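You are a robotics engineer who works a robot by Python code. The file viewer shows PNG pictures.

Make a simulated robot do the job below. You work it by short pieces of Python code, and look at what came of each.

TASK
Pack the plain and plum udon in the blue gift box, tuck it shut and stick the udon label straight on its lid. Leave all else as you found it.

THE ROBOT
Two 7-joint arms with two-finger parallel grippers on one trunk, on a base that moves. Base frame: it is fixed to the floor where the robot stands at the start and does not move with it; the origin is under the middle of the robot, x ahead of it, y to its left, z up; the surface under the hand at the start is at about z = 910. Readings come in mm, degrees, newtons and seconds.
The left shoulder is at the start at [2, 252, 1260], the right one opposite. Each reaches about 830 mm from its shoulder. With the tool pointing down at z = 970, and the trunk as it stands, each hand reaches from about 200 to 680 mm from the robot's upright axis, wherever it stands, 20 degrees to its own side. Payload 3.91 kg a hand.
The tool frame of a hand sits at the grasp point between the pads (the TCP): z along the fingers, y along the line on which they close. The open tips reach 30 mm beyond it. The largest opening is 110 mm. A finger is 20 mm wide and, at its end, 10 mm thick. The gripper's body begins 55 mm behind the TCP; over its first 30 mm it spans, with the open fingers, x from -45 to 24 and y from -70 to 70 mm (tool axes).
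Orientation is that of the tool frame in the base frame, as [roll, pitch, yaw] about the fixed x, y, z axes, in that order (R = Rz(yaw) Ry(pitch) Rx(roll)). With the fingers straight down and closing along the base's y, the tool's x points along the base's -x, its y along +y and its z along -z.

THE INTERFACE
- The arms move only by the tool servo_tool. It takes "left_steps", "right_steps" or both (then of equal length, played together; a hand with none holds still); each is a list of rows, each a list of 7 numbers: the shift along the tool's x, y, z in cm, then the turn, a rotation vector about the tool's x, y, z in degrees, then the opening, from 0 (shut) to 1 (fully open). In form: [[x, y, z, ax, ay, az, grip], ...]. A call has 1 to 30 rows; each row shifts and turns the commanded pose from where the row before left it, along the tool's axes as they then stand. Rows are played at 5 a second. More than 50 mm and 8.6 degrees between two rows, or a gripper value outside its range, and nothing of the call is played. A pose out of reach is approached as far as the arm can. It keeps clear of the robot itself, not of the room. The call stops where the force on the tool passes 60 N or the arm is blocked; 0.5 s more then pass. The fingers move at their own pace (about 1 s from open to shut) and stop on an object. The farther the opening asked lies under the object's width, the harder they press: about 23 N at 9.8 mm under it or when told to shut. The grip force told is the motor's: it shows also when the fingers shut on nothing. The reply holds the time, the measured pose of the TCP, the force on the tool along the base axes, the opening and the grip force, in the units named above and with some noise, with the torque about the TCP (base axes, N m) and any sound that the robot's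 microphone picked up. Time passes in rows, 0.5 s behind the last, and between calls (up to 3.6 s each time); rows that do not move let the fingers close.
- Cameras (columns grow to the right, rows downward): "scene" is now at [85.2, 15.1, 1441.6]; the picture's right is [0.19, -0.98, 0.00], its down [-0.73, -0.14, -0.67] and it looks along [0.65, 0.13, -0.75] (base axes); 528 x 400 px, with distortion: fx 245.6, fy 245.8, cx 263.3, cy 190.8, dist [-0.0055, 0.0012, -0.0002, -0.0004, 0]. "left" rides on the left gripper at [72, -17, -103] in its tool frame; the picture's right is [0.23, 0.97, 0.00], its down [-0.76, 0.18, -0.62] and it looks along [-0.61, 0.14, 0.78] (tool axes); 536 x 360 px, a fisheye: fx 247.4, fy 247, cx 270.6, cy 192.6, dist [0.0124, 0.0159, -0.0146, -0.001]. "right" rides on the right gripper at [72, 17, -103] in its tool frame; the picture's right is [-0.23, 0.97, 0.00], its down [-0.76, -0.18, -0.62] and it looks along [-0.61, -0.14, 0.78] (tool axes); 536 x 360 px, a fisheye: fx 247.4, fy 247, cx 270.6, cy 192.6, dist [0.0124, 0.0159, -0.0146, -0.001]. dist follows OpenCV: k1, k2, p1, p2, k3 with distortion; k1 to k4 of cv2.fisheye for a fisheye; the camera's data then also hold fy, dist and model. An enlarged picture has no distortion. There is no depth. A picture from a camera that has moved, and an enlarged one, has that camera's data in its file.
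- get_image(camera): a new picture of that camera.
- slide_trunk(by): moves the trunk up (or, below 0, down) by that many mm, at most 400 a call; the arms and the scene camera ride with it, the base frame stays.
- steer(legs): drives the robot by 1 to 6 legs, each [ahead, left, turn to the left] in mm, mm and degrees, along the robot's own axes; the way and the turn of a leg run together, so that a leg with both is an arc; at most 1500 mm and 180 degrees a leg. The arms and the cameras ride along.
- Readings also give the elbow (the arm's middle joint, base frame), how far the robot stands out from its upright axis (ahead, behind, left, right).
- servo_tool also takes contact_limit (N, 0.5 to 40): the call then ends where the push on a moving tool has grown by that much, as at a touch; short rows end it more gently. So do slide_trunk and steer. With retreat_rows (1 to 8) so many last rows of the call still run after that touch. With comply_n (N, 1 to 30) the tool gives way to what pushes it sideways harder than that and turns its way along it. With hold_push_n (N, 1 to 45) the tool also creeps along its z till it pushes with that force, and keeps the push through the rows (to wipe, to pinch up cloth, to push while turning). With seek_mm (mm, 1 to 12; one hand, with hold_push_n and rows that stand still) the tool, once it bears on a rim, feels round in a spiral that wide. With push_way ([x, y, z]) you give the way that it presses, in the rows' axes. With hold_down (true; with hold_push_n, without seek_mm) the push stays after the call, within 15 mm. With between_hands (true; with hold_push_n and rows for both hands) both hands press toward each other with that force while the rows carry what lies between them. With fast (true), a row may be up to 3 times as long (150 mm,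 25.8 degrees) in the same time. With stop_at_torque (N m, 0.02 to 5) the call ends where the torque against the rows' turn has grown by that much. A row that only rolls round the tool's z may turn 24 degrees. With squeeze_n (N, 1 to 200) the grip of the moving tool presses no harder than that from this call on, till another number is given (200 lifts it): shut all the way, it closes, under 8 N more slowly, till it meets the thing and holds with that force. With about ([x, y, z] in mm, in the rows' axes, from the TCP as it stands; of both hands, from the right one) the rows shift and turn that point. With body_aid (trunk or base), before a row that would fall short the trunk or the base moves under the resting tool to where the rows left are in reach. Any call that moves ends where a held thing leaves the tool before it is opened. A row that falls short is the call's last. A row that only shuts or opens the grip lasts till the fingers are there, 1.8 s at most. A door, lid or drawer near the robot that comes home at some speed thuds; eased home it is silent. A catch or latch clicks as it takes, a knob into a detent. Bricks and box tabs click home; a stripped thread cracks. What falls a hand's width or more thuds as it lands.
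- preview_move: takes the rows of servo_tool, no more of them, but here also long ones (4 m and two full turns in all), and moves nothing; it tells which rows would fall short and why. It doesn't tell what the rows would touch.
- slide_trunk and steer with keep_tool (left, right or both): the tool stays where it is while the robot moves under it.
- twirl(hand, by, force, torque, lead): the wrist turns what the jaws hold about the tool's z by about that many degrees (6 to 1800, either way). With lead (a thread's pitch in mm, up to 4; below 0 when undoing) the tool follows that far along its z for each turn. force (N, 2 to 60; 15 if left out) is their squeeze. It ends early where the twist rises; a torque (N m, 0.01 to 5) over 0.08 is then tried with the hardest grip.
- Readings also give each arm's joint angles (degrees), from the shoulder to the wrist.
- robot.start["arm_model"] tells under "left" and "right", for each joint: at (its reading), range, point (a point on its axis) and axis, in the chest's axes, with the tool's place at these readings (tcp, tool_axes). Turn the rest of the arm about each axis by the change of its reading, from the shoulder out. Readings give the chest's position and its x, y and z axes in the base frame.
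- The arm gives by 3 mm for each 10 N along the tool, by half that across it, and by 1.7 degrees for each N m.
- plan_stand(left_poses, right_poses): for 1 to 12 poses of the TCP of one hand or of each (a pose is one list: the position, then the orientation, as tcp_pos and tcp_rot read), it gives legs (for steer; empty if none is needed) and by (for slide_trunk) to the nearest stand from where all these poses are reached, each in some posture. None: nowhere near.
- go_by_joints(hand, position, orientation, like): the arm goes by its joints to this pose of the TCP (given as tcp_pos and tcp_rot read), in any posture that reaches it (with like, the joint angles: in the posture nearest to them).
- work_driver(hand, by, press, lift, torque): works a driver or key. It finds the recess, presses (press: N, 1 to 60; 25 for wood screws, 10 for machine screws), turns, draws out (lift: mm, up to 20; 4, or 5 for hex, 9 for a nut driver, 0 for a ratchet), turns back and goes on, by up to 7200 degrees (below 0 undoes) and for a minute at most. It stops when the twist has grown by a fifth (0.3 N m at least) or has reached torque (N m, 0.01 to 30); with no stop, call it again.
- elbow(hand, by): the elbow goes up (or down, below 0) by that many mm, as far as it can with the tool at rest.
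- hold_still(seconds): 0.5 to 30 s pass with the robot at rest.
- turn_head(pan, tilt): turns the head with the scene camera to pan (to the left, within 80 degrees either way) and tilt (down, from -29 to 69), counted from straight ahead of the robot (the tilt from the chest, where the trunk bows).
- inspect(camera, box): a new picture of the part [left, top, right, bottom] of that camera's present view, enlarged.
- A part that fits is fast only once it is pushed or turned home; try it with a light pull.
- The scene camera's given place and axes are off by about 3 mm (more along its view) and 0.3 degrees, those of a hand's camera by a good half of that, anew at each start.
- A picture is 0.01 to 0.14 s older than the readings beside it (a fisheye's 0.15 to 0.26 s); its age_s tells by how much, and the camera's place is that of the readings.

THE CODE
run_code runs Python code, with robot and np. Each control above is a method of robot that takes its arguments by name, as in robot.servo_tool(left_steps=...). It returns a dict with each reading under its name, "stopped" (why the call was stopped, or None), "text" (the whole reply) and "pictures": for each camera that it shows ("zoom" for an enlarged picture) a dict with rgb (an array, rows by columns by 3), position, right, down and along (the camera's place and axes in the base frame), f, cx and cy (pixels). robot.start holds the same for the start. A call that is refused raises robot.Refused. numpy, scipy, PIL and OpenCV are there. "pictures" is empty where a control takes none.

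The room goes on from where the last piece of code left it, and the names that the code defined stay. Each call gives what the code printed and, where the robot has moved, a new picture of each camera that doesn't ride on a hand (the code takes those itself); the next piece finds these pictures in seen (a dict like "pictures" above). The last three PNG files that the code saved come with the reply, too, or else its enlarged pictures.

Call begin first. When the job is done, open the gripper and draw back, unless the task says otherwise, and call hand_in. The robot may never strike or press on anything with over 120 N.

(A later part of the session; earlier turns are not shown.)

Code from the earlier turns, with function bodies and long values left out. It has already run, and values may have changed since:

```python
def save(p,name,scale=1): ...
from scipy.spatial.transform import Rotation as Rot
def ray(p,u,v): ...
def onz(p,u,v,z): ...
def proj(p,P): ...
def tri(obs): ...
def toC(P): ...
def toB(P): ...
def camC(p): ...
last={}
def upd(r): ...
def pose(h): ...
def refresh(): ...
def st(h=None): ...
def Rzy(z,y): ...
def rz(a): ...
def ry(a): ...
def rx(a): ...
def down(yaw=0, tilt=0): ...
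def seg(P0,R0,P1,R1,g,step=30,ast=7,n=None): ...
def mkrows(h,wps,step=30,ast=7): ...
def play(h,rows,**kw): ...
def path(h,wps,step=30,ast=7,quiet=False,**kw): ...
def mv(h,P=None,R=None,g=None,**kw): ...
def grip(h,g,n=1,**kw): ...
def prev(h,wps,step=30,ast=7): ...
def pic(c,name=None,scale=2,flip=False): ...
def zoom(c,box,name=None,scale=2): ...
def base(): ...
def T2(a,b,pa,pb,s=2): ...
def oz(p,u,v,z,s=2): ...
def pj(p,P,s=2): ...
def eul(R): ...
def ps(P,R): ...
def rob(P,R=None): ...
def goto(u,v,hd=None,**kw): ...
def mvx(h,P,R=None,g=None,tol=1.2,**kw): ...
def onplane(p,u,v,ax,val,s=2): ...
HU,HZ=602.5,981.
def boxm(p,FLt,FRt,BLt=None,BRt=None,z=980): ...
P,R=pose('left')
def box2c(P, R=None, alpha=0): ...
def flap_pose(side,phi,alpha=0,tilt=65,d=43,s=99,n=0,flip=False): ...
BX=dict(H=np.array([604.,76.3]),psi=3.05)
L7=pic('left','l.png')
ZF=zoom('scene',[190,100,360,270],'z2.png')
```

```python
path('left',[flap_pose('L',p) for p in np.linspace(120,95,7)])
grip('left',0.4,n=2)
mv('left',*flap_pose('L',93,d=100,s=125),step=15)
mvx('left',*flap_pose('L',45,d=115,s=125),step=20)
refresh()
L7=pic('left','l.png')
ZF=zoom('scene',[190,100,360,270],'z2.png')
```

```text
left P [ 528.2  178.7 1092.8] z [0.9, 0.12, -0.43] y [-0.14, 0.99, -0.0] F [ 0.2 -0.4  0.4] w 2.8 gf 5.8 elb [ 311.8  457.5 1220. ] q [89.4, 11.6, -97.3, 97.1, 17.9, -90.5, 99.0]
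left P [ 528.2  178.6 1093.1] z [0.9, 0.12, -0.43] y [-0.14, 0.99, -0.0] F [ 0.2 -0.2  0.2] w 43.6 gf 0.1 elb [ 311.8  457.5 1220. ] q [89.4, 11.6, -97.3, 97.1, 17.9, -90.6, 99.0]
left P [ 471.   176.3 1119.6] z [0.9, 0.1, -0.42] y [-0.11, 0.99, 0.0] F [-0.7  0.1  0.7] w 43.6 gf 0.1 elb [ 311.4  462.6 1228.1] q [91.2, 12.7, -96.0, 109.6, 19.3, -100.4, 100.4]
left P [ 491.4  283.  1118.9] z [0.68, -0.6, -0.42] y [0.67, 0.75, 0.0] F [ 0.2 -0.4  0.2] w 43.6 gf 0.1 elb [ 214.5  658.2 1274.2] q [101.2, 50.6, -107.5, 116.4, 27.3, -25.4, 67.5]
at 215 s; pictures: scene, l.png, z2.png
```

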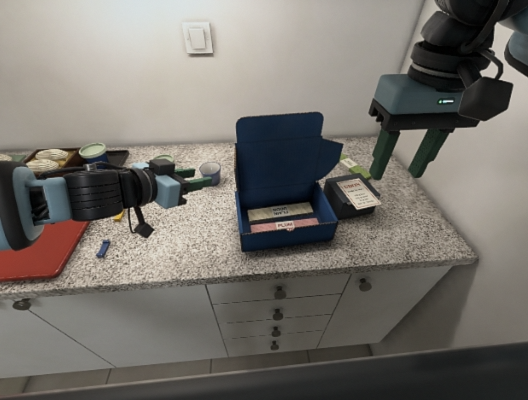

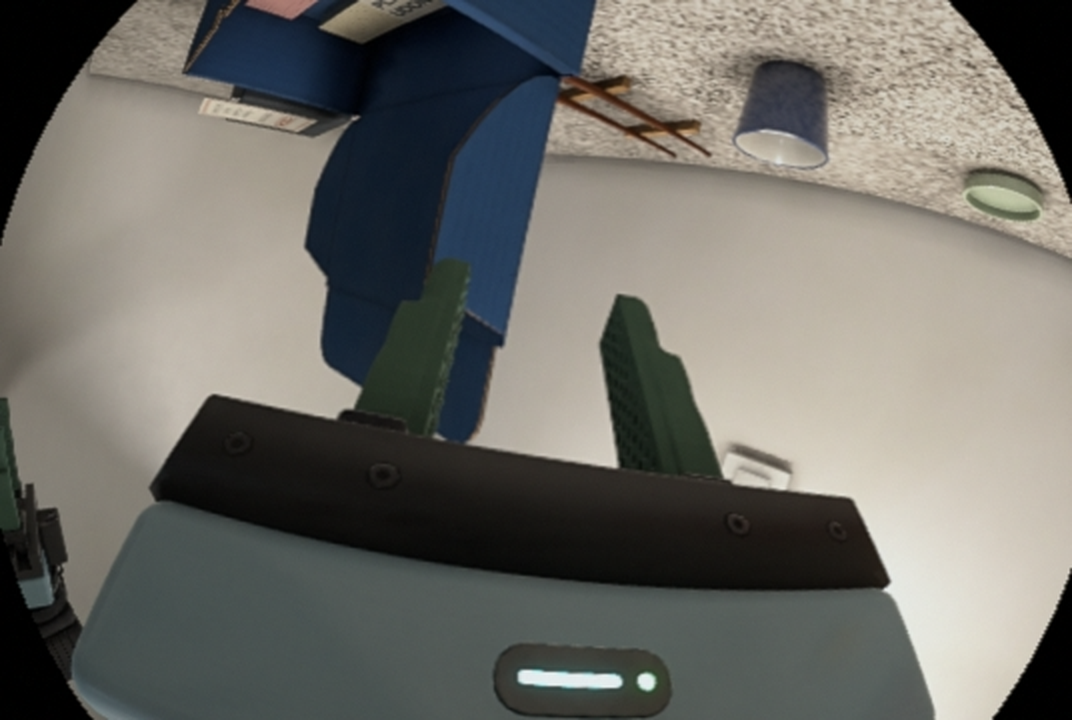

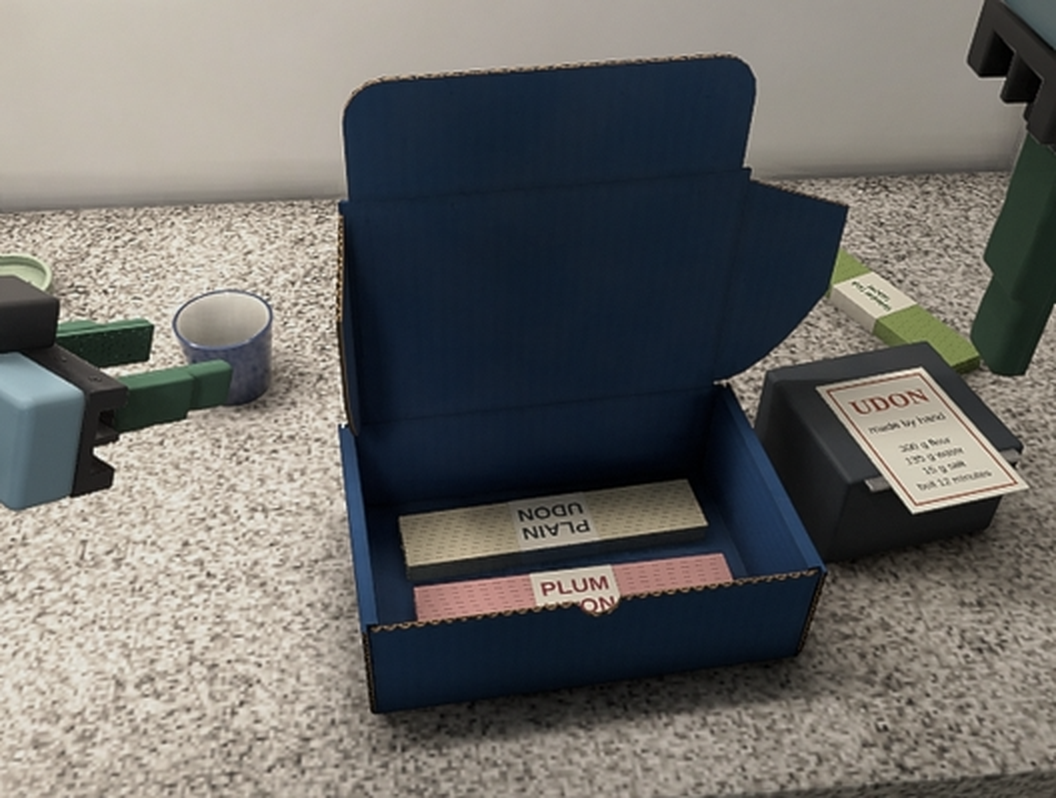

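```python
boxm(ZF,(366,627),(827,569),(341,428),(729,382))
print('lidTL',T2((502,346),(339,202),L7,ZF),'lidTR',T2((327,282),(751,168),L7,ZF),'Rtip',T2((305,245),(848,207),L7,ZF))
print('low',T2((452,156),(348,402),L7,ZF))
print(oz(ZF,339,320,1107))
BX=dict(H=np.array([607.,73.5]),psi=3.5)
print(pj(ZF,box2c([0,112.5,155])),pj(L7,box2c([0,112.5,155])))
for ph in (80,85,90,95):
    q=rz(ph)@np.array([0,63,125.5])+[0,112.5,0];q2=rz(ph)@np.array([0,63,68])+[0,112.5,0]; print(ph,pj(L7,box2c(q2)),pj(ZF,box2c(q)),pj(ZF,box2c(q2)))
ZG=zoom('scene',[225,130,275,215],'z1.png')
```

```text
FL [442.4 182.5 980. ] FR [459.6 -65.9 980. ] yaw 4.0 [596.8 194.8 980. ] [619.  -53.2 980. ]
lidTL (array([ 595.6,  184.7, 1140.1]), [1.6, 1.6]) lidTR (array([ 612.4,  -39.8, 1137.9]), [0.0, 0.0]) Rtip (array([ 615.1, -101.2, 1108.9]), [0.3, 0.3])
low (array([ 534.6,  185.6, 1053.7]), [0.0, 0.0])
[ 535.6  186.3 1107. ]
[[335.3 202. ]] [[508.4 337. ]]
80 [[470.3 147.6]] [[325.8 319.2]] [[335.  405.9]]
85 [[461.1 147.7]] [[336.7 319.1]] [[345.3 405.8]]
90 [[453.  148.1]] [[347.7 318.4]] [[355.6 405.1]]
95 [[445.9 148.8]] [[358.6 317.1]] [[365.8 403.8]]
at 215 s; pictures: z1.png
```

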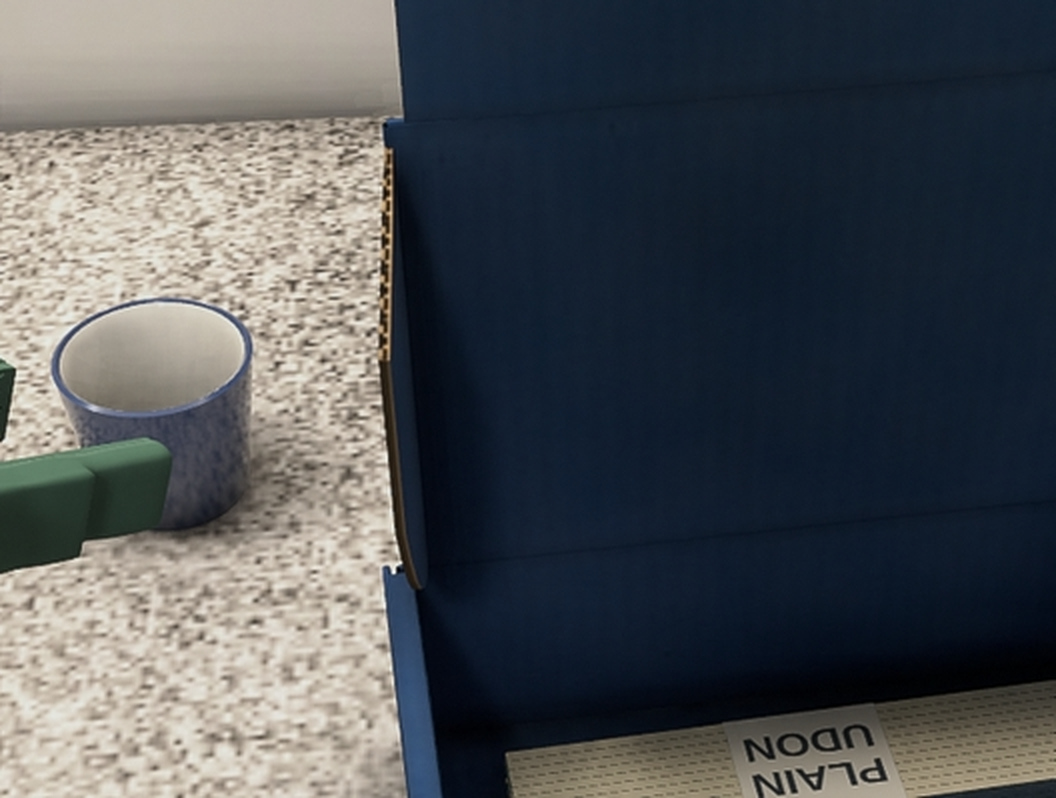

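```python
BX=dict(H=np.array([605.5,72.8]),psi=4.0)
fp=lambda ph,**k: flap_pose('L',ph,tilt=48,**k)
mv('left',*fp(85,d=90,s=140),g=0.25,step=20)
mvx('left',*fp(85,d=75,s=128),step=10)
mvx('left',*fp(85),step=10)
L7=pic('left','l.png')
prev('left',[fp(p) for p in (100,115,130)])
```

```text
left P [ 485.8  188.4 1140.6] z [0.75, -0.01, -0.67] y [0.02, 1.0, -0.0] F [-0.3 -0.3  0.1] w 29.1 gf 0.0 elb [ 304.6  494.9 1307.9] q [104.8, 18.1, -98.6, 106.9, 47.5, -82.3, 94.2]
left P [ 500.3  186.  1129. ] z [0.74, -0.01, -0.67] y [0.01, 1.0, 0.0] F [0.1 0.5 0.2] w 27.9 gf 0.0 elb [ 303.3  489.  1300. ] q [103.3, 16.9, -99.1, 103.0, 46.6, -80.7, 92.6]
left P [ 532.6  185.8 1100.3] z [0.74, -0.02, -0.67] y [0.02, 1.0, -0.0] F [-0.5 -0.9  0.4] w 27.9 gf 0.0 elb [ 309.3  484.2 1282. ] q [100.3, 15.6, -101.2, 95.9, 43.8, -74.7, 90.4]
every row is in reach
at 221 s; pictures: scene, l.png
```

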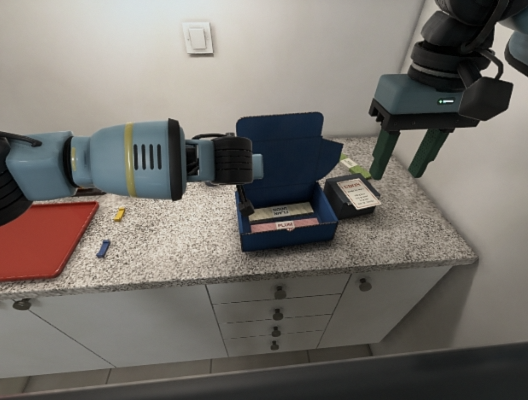

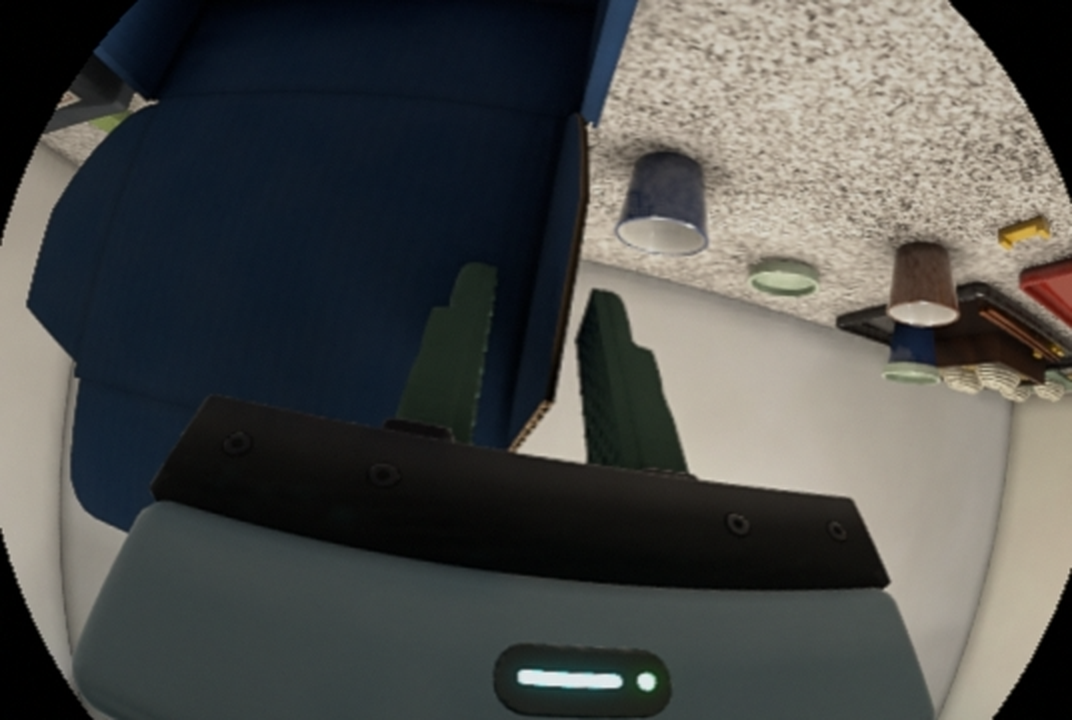

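```python
grip('left',0.0,n=2,squeeze_n=6)
path('left',[fp(p) for p in np.linspace(89,130,11)])
refresh(); print(last['left_ft_torque'])
ZF=zoom('scene',[190,100,360,270],'z1.png')
path('left',[fp(p) for p in np.linspace(125,93,7)])
grip('left',0.3,n=2)
mv('left',*fp(92,d=90,s=140),step=15)
mvx('left',*flap_pose('L',45,d=125,s=135,tilt=60),step=20)
refresh()
L7=pic('left','l.png')
ZF=zoom('scene',[190,100,360,270],'z2.png')
```

```text
left P [ 532.8  186.6 1099.4] z [0.74, -0.02, -0.67] y [0.02, 1.0, -0.0] F [ 0.1  0.9 -0.7] w 2.6 gf 7.5 elb [ 310.2  480.5 1278.5] q [100.3, 15.8, -101.1, 96.0, 43.8, -74.5, 90.1]
left P [ 550.5  139.1 1100.3] z [0.53, 0.52, -0.67] y [-0.7, 0.72, 0.0] F [0.2 0.7 0.5] w 2.6 gf 7.4 elb [ 293.2  304.  1261.3] q [96.6, -14.9, -98.7, 50.7, 50.7, -99.9, 107.9]
[0.01, 0.08, -0.04]
left P [ 532.5  176.2 1101.2] z [0.74, 0.09, -0.67] y [-0.13, 0.99, -0.0] F [-0.7  0.8  0.8] w 2.6 gf 7.5 elb [ 311.9  452.9 1282.2] q [100.7, 10.7, -101.4, 91.6, 45.4, -81.0, 96.4]
left P [ 532.6  176.2 1100.7] z [0.74, 0.09, -0.67] y [-0.13, 0.99, -0.0] F [ 0.7 -0.1  1.1] w 32.4 gf 0.0 elb [ 310.9  451.1 1281.3] q [100.6, 10.6, -101.4, 91.6, 45.4, -81.1, 96.4]
left P [ 484.7  174.9 1139.5] z [0.74, 0.08, -0.67] y [-0.11, 0.99, -0.0] F [0.  0.5 0. ] w 32.4 gf 0.0 elb [ 310.7  464.7 1304.4] q [104.0, 12.7, -97.6, 102.5, 48.4, -88.9, 99.1]
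left P [ 484.   283.4 1131.5] z [0.65, -0.57, -0.5] y [0.66, 0.75, 0.0] F [ 1.1 -0.   0.1] w 32.4 gf 0.0 elb [ 214.3  658.2 1291.3] q [105.5, 50.1, -107.6, 117.8, 41.7, -29.9, 58.0]
at 233 s; pictures: scene, z1.png, l.png, z2.png
```

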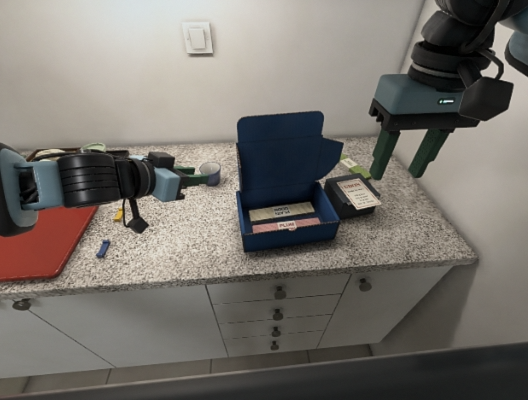

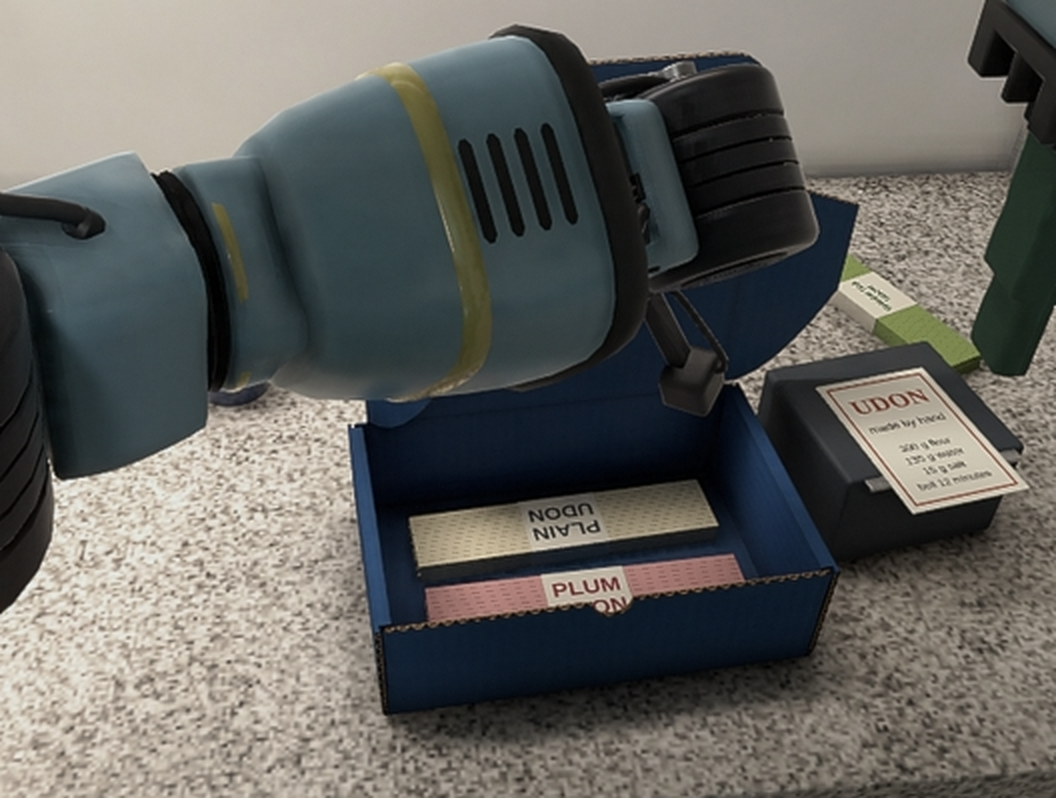

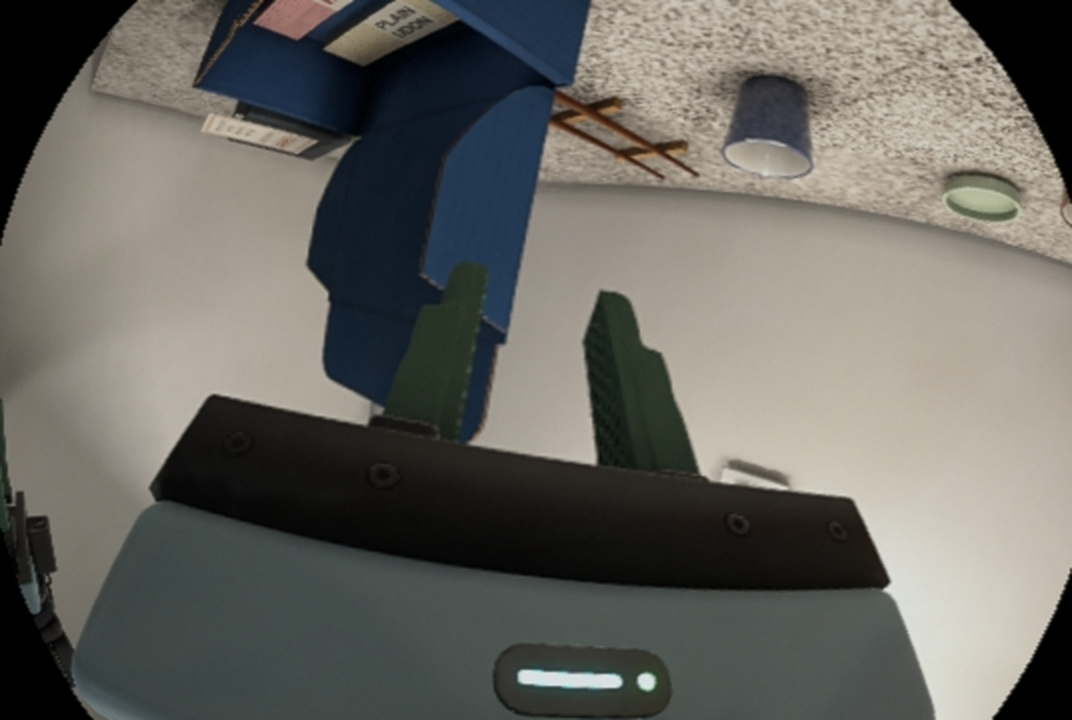

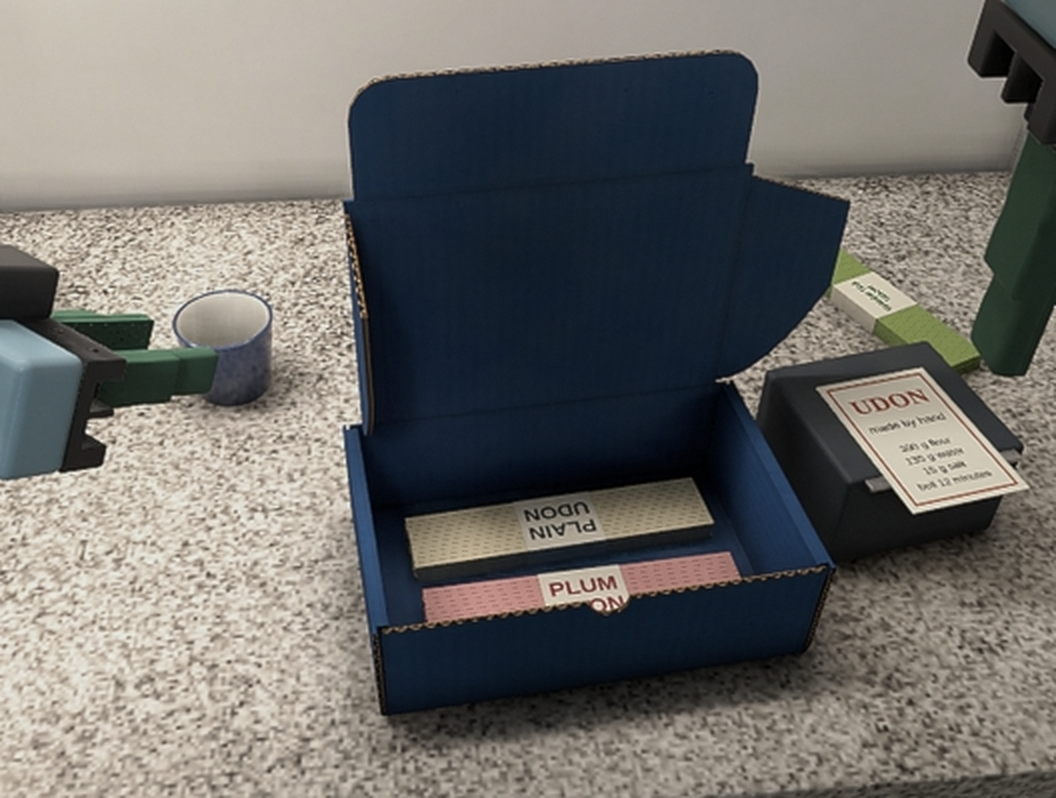

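```python
boxm(ZF,(376,628),(836,565),(345,428),(733,380))
print('lidTL',T2((506,341),(345,202),L7,ZF),'lidTR',T2((329,297),(754,163),L7,ZF),'Rtip',T2((307,263),(850,202),L7,ZF))
print('tipL',T2((420,276),(365,318),L7,ZF),'low',T2((443,157),(371,400),L7,ZF))
print('disp',oz(ZF,833,561,909),oz(ZF,988,530,909))
mv('left',*rob([380,290,1200],down(0)),g=0.3)
goto(45,250,0)
upd(robot.turn_head(pan=-15,tilt=42))
```

```text
FL [441.5 177.4 980. ] FR [462.2 -71.7 980. ] yaw 4.7 [596.8 192.2 980. ] [620.9 -56.3 980. ]
lidTL (array([ 599.1,  181.2, 1137.3]), [0.9, 0.9]) lidTR (array([ 618. ,  -43.6, 1136.7]), [1.0, 1.0]) Rtip (array([ 621.3, -105.1, 1107.5]), [0.4, 0.4])
tipL (array([ 533.3,  173.8, 1111. ]), [1.6, 1.6]) low (array([ 534.4,  173.2, 1053.4]), [0.9, 0.9])
disp [ 524.8 -105.8  909. ] [ 541.7 -213.2  909. ]
left P [ 362.4  460.7 1202.2] z [-0.0, -0.0, -1.0] y [0.0, 1.0, -0.0] F [ 0.2 -0.6 -0.2] w 32.4 gf 0.1 elb [ 147.4  681.9 1390. ] q [137.7, 56.2, -118.1, 112.5, 113.0, -88.7, 50.6]
left P [ 425.8  545.1 1202.8] z [-0.0, -0.0, -1.0] y [0.0, 1.0, -0.0] F [ 0.5  0.8 -0.1] w 32.4 gf 0.2 elb [ 209.4  763.7 1386.6] q [137.7, 56.2, -118.1, 112.5, 113.0, -88.7, 50.6]
right P [ 386.3   37.6 1267. ] z [0.01, -0.01, -1.0] y [0.0, 1.0, -0.01] F [ 0.8  0.3 -0.7] w 48.5 gf 0.1 elb [ 256.9 -231.4 1373.5] q [123.3, 48.7, -86.7, 114.9, -64.1, 103.2, -110.2]
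base [ 42.1 246.9] hd -0.1 out [435.0, 280.0, 592.0, 546.0] trunk [-516.0, -2.0] chest [  23.2  251.8 1264.1]
at 239 s; pictures: scene
```

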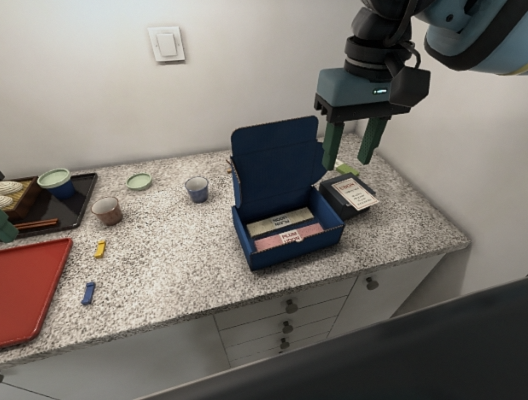

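```python
BX=dict(H=np.array([609.7,68.6]),psi=4.8)
goto(80,255,0)
fr=lambda ph,**k: flap_pose('R',ph,tilt=45,**k)
W1=([520,-70,1220],down(45,25))
prev('right',[W1,fr(0,s=155,d=48),fr(0)]+[fr(p) for p in (30,60,90,130)])
prev('right',[([520,-70,1220],down(-45,0)),fr(0,s=155,d=48,flip=True),fr(0,flip=True)]+[fr(p,flip=True) for p in (30,60,90,130)])
```

```text
left P [ 460.   551.3 1203.4] z [0.0, -0.0, -1.0] y [0.0, 1.0, -0.0] F [-0.4 -0.8  0.2] w 32.4 gf 0.0 elb [ 244.8  769.4 1386.6] q [137.7, 56.2, -118.0, 112.5, 113.0, -88.7, 50.6]
right P [ 421.3   43.3 1266.7] z [0.01, -0.01, -1.0] y [0.0, 1.0, -0.01] F [-0.3  0.7  0.5] w 48.5 gf 0.1 elb [ 294.1 -226.9 1374.9] q [123.4, 48.7, -86.7, 114.9, -64.0, 103.2, -110.2]
base [ 81.6 260.2] hd -0.1 out [433.0, 280.0, 590.0, 548.0] trunk [-516.0, -2.0] chest [  58.2  258.  1263.3]
right hand would fall short: row 2, 3, 4, 5, 6, 7 (row 2: joint 7 at its end (1 is at the shoulder); short by 21.0 mm and 7.0 degrees; another posture of the arm reaches the last pose; with body_aid the robot looks for a place from which the rows are in reach)
every row is in reach
at 241 s; pictures: scene
```

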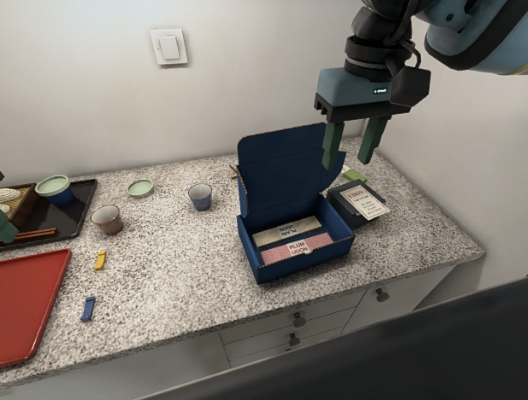

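```python
fr=lambda ph,**k: flap_pose('R',ph,tilt=45,flip=True,**k)
mv('right',[520,10,1250],down(-45,0),g=0.27)
P,R=fr(0,s=160,d=55)
mv('right',[570,-70,1210],Rot.from_matrix([down(-45,0),R]).mean().as_matrix())
assert toC(last['right_elbow'])[1]>-300
mvx('right',P,R,step=20)
refresh()
R5=pic('right','r.png')
ZF=zoom('scene',[210,100,390,280],'z2.png')
```

```text
right P [ 518.4   10.7 1255.6] z [0.01, 0.0, -1.0] y [0.71, 0.71, 0.01] F [ 0.5 -0.2 -0.4] w 29.4 gf 0.0 elb [ 311.4 -207.9 1371.1] q [122.1, 44.9, -93.9, 95.5, -70.8, 101.9, -83.2]
right P [ 570.3  -72.3 1210.1] z [-0.1, 0.38, -0.92] y [0.91, 0.42, 0.07] F [-0.1 -0.3  0.8] w 29.4 gf 0.0 elb [ 301.  -233.7 1322.3] q [111.2, 51.2, -91.8, 74.0, -60.7, 97.8, -88.4]
right P [ 623.5 -119.4 1160.9] z [-0.06, 0.71, -0.7] y [1.0, 0.08, 0.0] F [ 0.3 -0.3  0.1] w 29.4 gf 0.1 elb [ 328.8 -214.4 1277.4] q [99.3, 46.2, -89.3, 44.4, -45.3, 97.3, -92.2]
at 249 s; pictures: scene, r.png, z2.png
```

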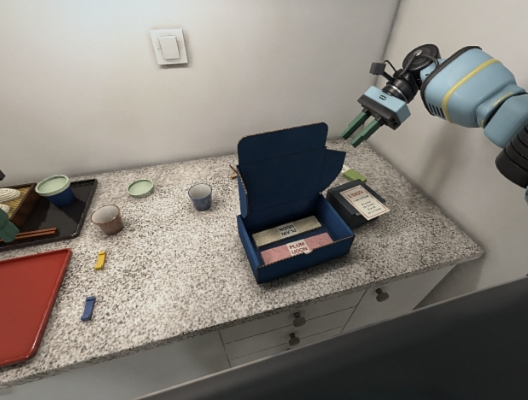

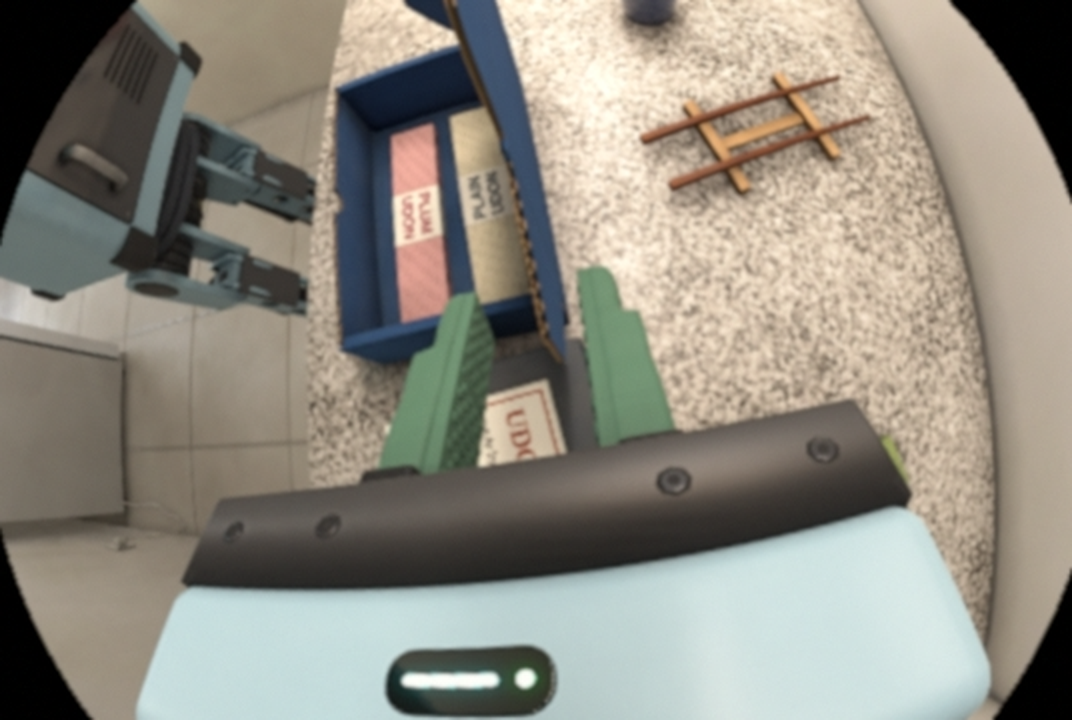

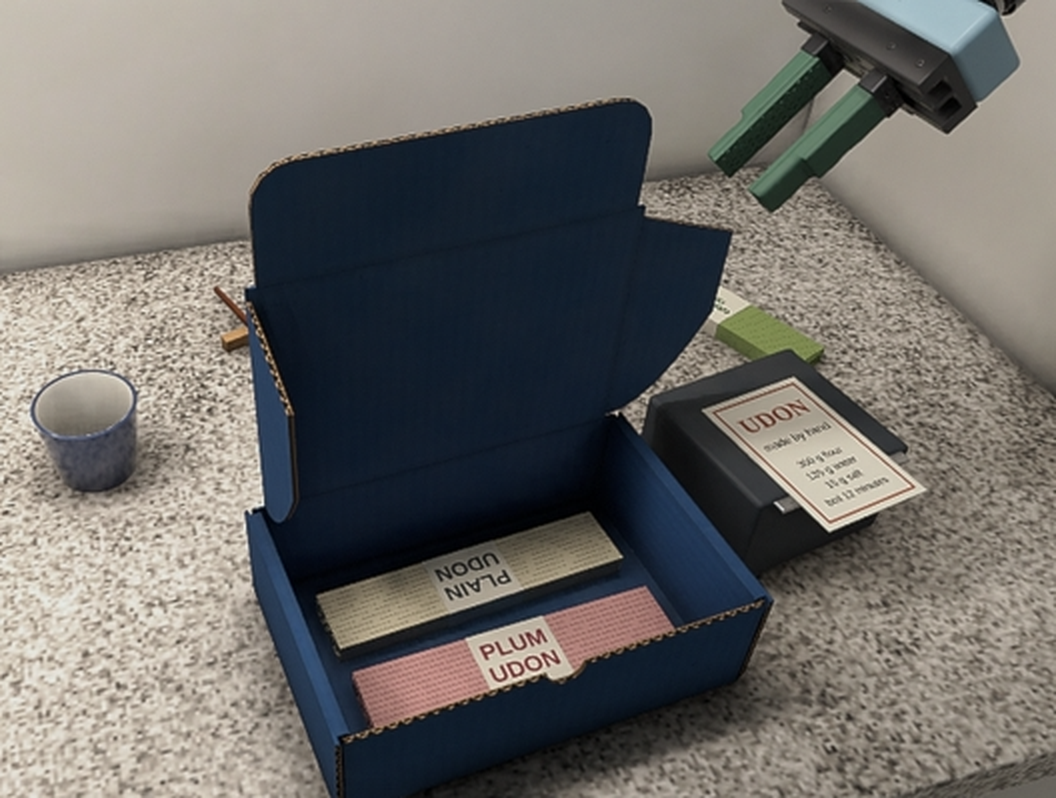

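```python
print('Rtip',T2((544,335),(733,231),R5,ZF),'lidTR',T2((506,152),(645,207),R5,ZF), 'model',box2c([0,-112.5,155]),box2c([0,-175.5,125.5]))
print(oz(R5,544,335,1107))
mvx('right',*fr(2,s=135,d=50),step=10)
mvx('right',*fr(2),step=10)
refresh()
R6=pic('right','r.png')
ZG=zoom('scene',[300,120,390,210],'z2.png')
```

```text
Rtip (array([ 617.8, -102.3, 1110.9]), [0.8, 0.8]) lidTR (array([ 613.9,  -40.5, 1139.2]), [0.6, 0.6]) model [ 619.1  -43.5 1136. ] [ 624.4 -106.3 1106.5]
[ 617.8 -100.8 1107. ]
right P [ 622.2 -113.7 1137.3] z [-0.04, 0.71, -0.7] y [1.0, 0.06, -0.0] F [-0.4  0.2  0.3] w 29.4 gf 0.1 elb [ 322.2 -222.3 1264.4] q [96.6, 48.0, -89.1, 48.6, -45.4, 92.8, -91.0]
right P [ 623.4 -108.4 1101.3] z [-0.04, 0.71, -0.7] y [1.0, 0.05, -0.0] F [-0.1  0.4  0.2] w 29.4 gf 0.1 elb [ 320.6 -223.7 1248.4] q [92.7, 48.3, -88.7, 50.1, -45.7, 89.0, -92.4]
at 253 s; pictures: scene, r.png, z2.png
```

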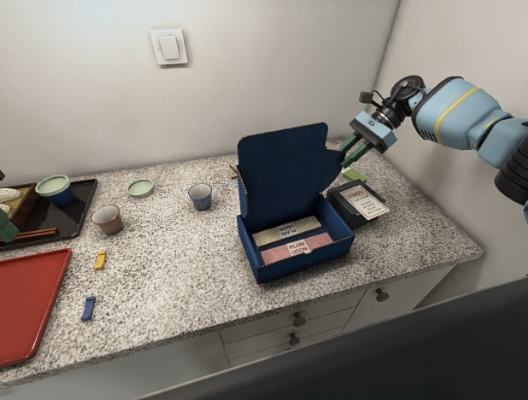

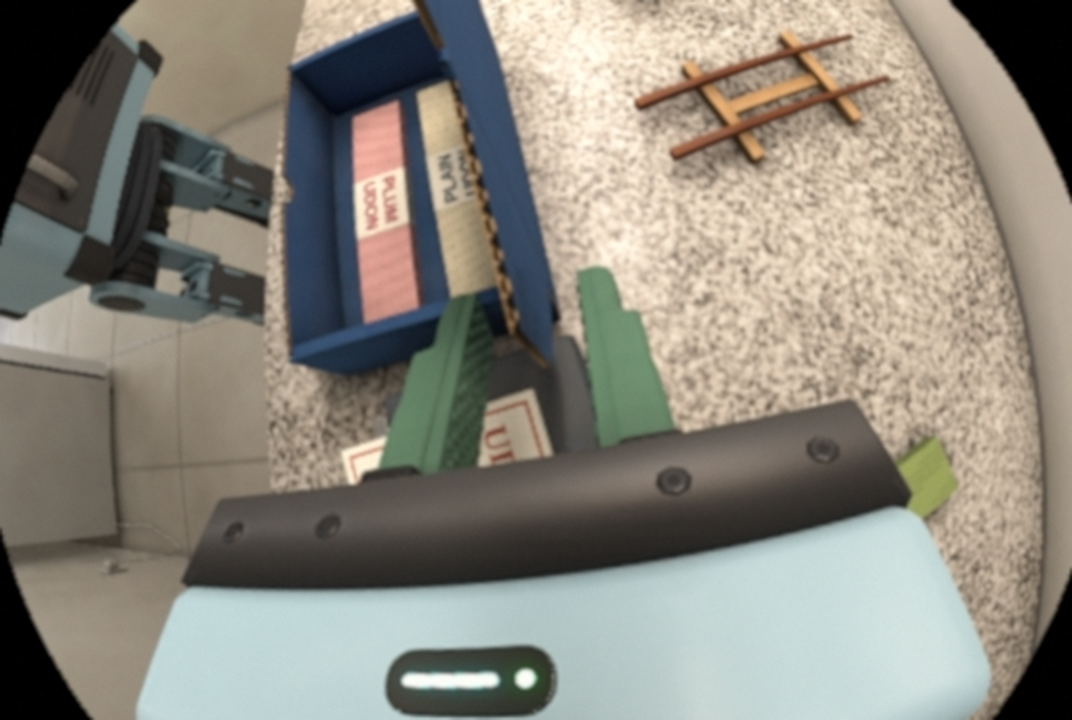

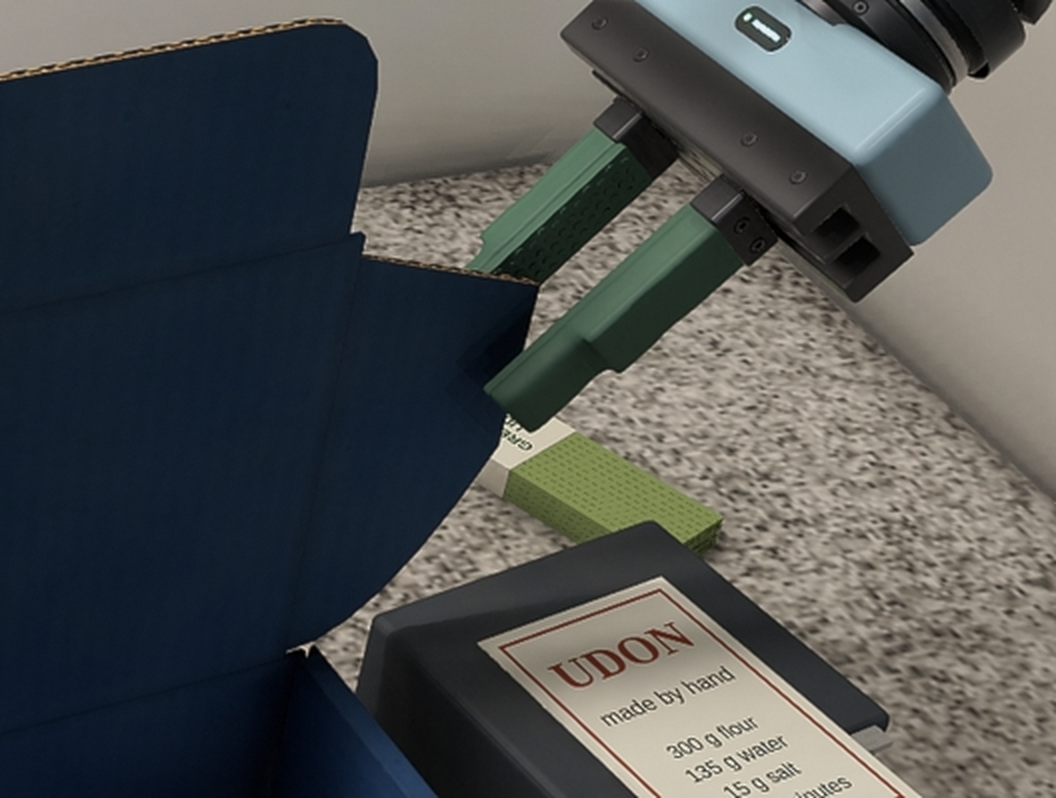

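```python
BX=dict(H=np.array([606.5,70.8]),psi=4.8)
mvx('right',*fr(2,d=41),step=10)
grip('right',0.0,n=2,squeeze_n=6)
for a,b in ((6,30),(35,55),(60,80)):
    path('right',[fr(p,d=41) for p in np.linspace(a,b,5)])
    if last['stopped'] or toC(last['right_elbow'])[1]<-312: break
ZF=zoom('scene',[210,100,390,280],'z2.png')
R6=pic('right','r.png')
```

```text
right P [ 619.1 -103.8 1100.8] z [-0.04, 0.7, -0.71] y [1.0, 0.05, -0.0] F [-0.7 -0.4  0.1] w 29.4 gf 0.0 elb [ 319.2 -224.3 1248.5] q [92.8, 48.9, -88.7, 52.2, -46.0, 88.3, -91.3]
right P [ 618.9 -103.7 1100.7] z [-0.04, 0.71, -0.71] y [1.0, 0.05, -0.01] F [ 0.5 -0.   0. ] w 2.7 gf 7.1 elb [ 321.4 -222.5 1249.3] q [92.8, 48.7, -88.8, 51.8, -46.0, 88.7, -91.4]
right P [ 589.1  -96.9 1100.3] z [0.31, 0.64, -0.7] y [0.9, -0.43, 0.0] F [-0.   0.3  0.2] w 3.2 gf 6.7 elb [ 233.  -291.  1259.8] q [95.2, 67.9, -93.0, 87.0, -52.9, 57.0, -58.6]
right P [ 568.7  -81.7 1101.5] z [0.55, 0.45, -0.71] y [0.64, -0.77, 0.0] F [-1.1  0.9  0.4] w 3.2 gf 6.7 elb [ 191.1 -309.8 1265.7] q [100.2, 75.4, -98.9, 108.3, -83.2, 40.0, -10.6]
right P [ 556.8  -56.7 1102.9] z [0.68, 0.18, -0.71] y [0.26, -0.97, -0.0] F [-1.4 -0.1  3.1] w 3.2 gf 6.7 elb [ 203.9 -306.3 1266.8] q [103.5, 73.1, -102.3, 122.4, -123.3, 48.9, 47.8]
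at 261 s; pictures: scene, z2.png, r.png
```

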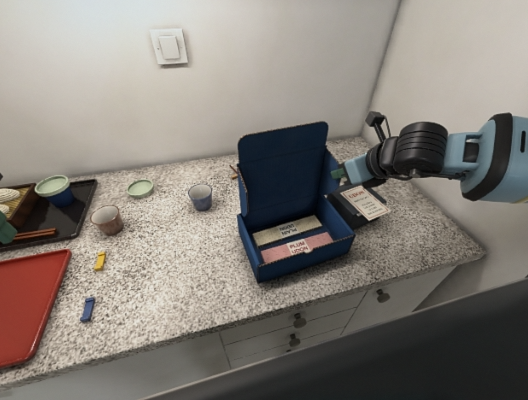

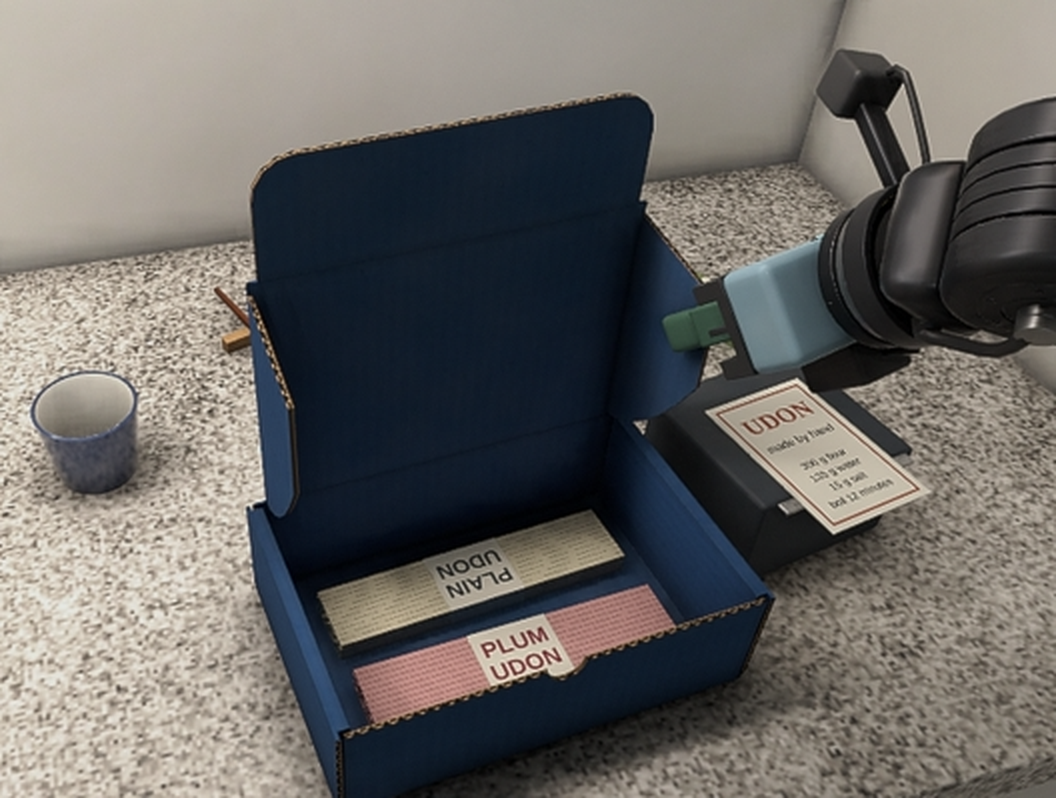

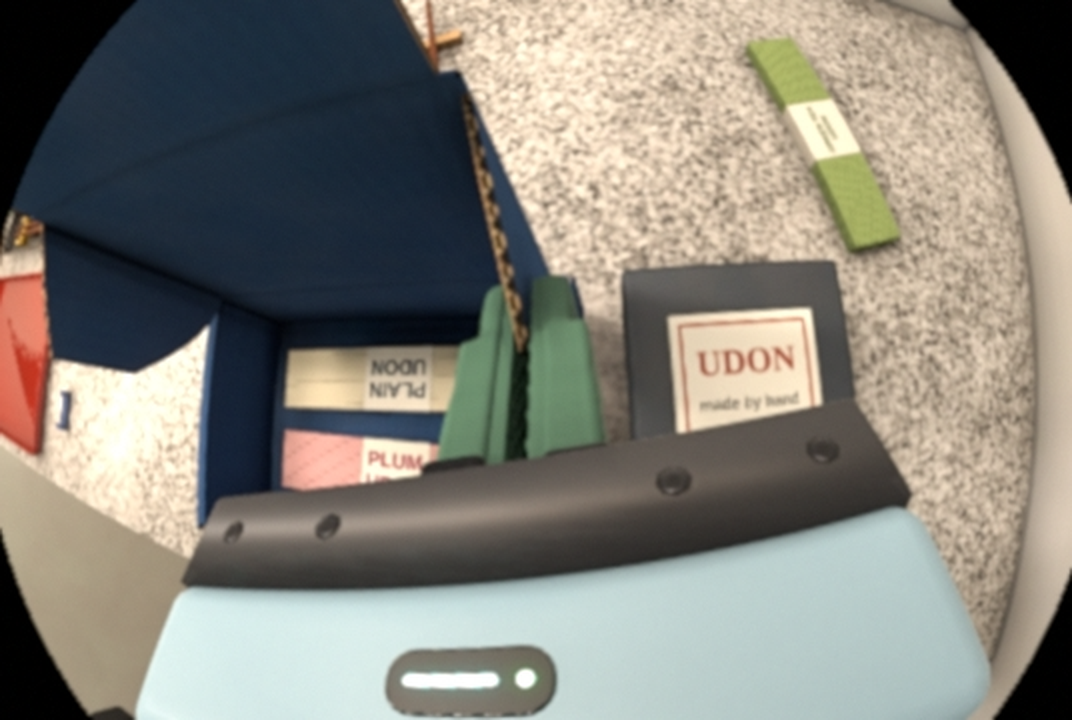

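```python
path('right',[fr(p,d=41,s=100) for p in np.linspace(85,105,5)])
if not last['stopped']:
    path('right',[fr(p,d=41,s=100) for p in np.linspace(109,129,6)])
    refresh(); print(last['right_ft_torque'])
    R6=pic('right','r.png')
    path('right',[fr(p,d=41,s=100) for p in np.linspace(124,93,7)])
    grip('right',0.3,n=2)
    mvx('right',*fr(91,d=75,s=145),step=15)
    refresh()
    R7=pic('right','r2.png')
ZF=zoom('scene',[210,100,390,280],'z2.png')
```

```text
right P [ 554.8  -30.3 1100.5] z [0.7, -0.13, -0.71] y [-0.18, -0.98, 0.0] F [-0.5  1.1  1.7] w 2.9 gf 6.5 elb [ 264.7 -271.3 1271.5] q [101.6, 61.0, -101.0, 126.3, -137.1, 74.9, 84.3]
right P [ 564.    -7.8 1102. ] z [0.58, -0.4, -0.71] y [-0.56, -0.83, 0.01] F [-0.2 -0.5 -1.8] w 2.7 gf 6.8 elb [ 334.6 -212.7 1270.5] q [99.5, 46.2, -98.0, 118.4, -133.9, 97.1, 105.6]
[0.0, 0.04, 0.07]
right P [ 555.4  -42.2 1102.8] z [0.71, 0.02, -0.71] y [0.03, -1.0, -0.0] F [-0.3  0.1  1. ] w 2.8 gf 6.9 elb [ 236.3 -291.2 1269.3] q [100.5, 67.7, -99.8, 125.7, -133.7, 62.5, 69.0]
right P [ 555.4  -42.2 1102.9] z [0.71, 0.02, -0.71] y [0.03, -1.0, -0.0] F [ 0.4 -0.4 -0.2] w 32.8 gf 0.1 elb [ 236.3 -291.2 1269.3] q [100.5, 67.7, -99.7, 125.8, -133.7, 62.6, 69.0]
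right P [ 519.2  -47.  1146.8] z [0.71, 0.04, -0.71] y [0.06, -1.0, -0.0] F [ 0.7 -0.  -0.5] w 32.8 gf 0.0 elb [ 202.2 -302.5 1280. ] q [107.6, 73.3, -98.6, 132.7, -125.7, 65.9, 64.4]
at 269 s; pictures: scene, r.png, r2.png, z2.png
```

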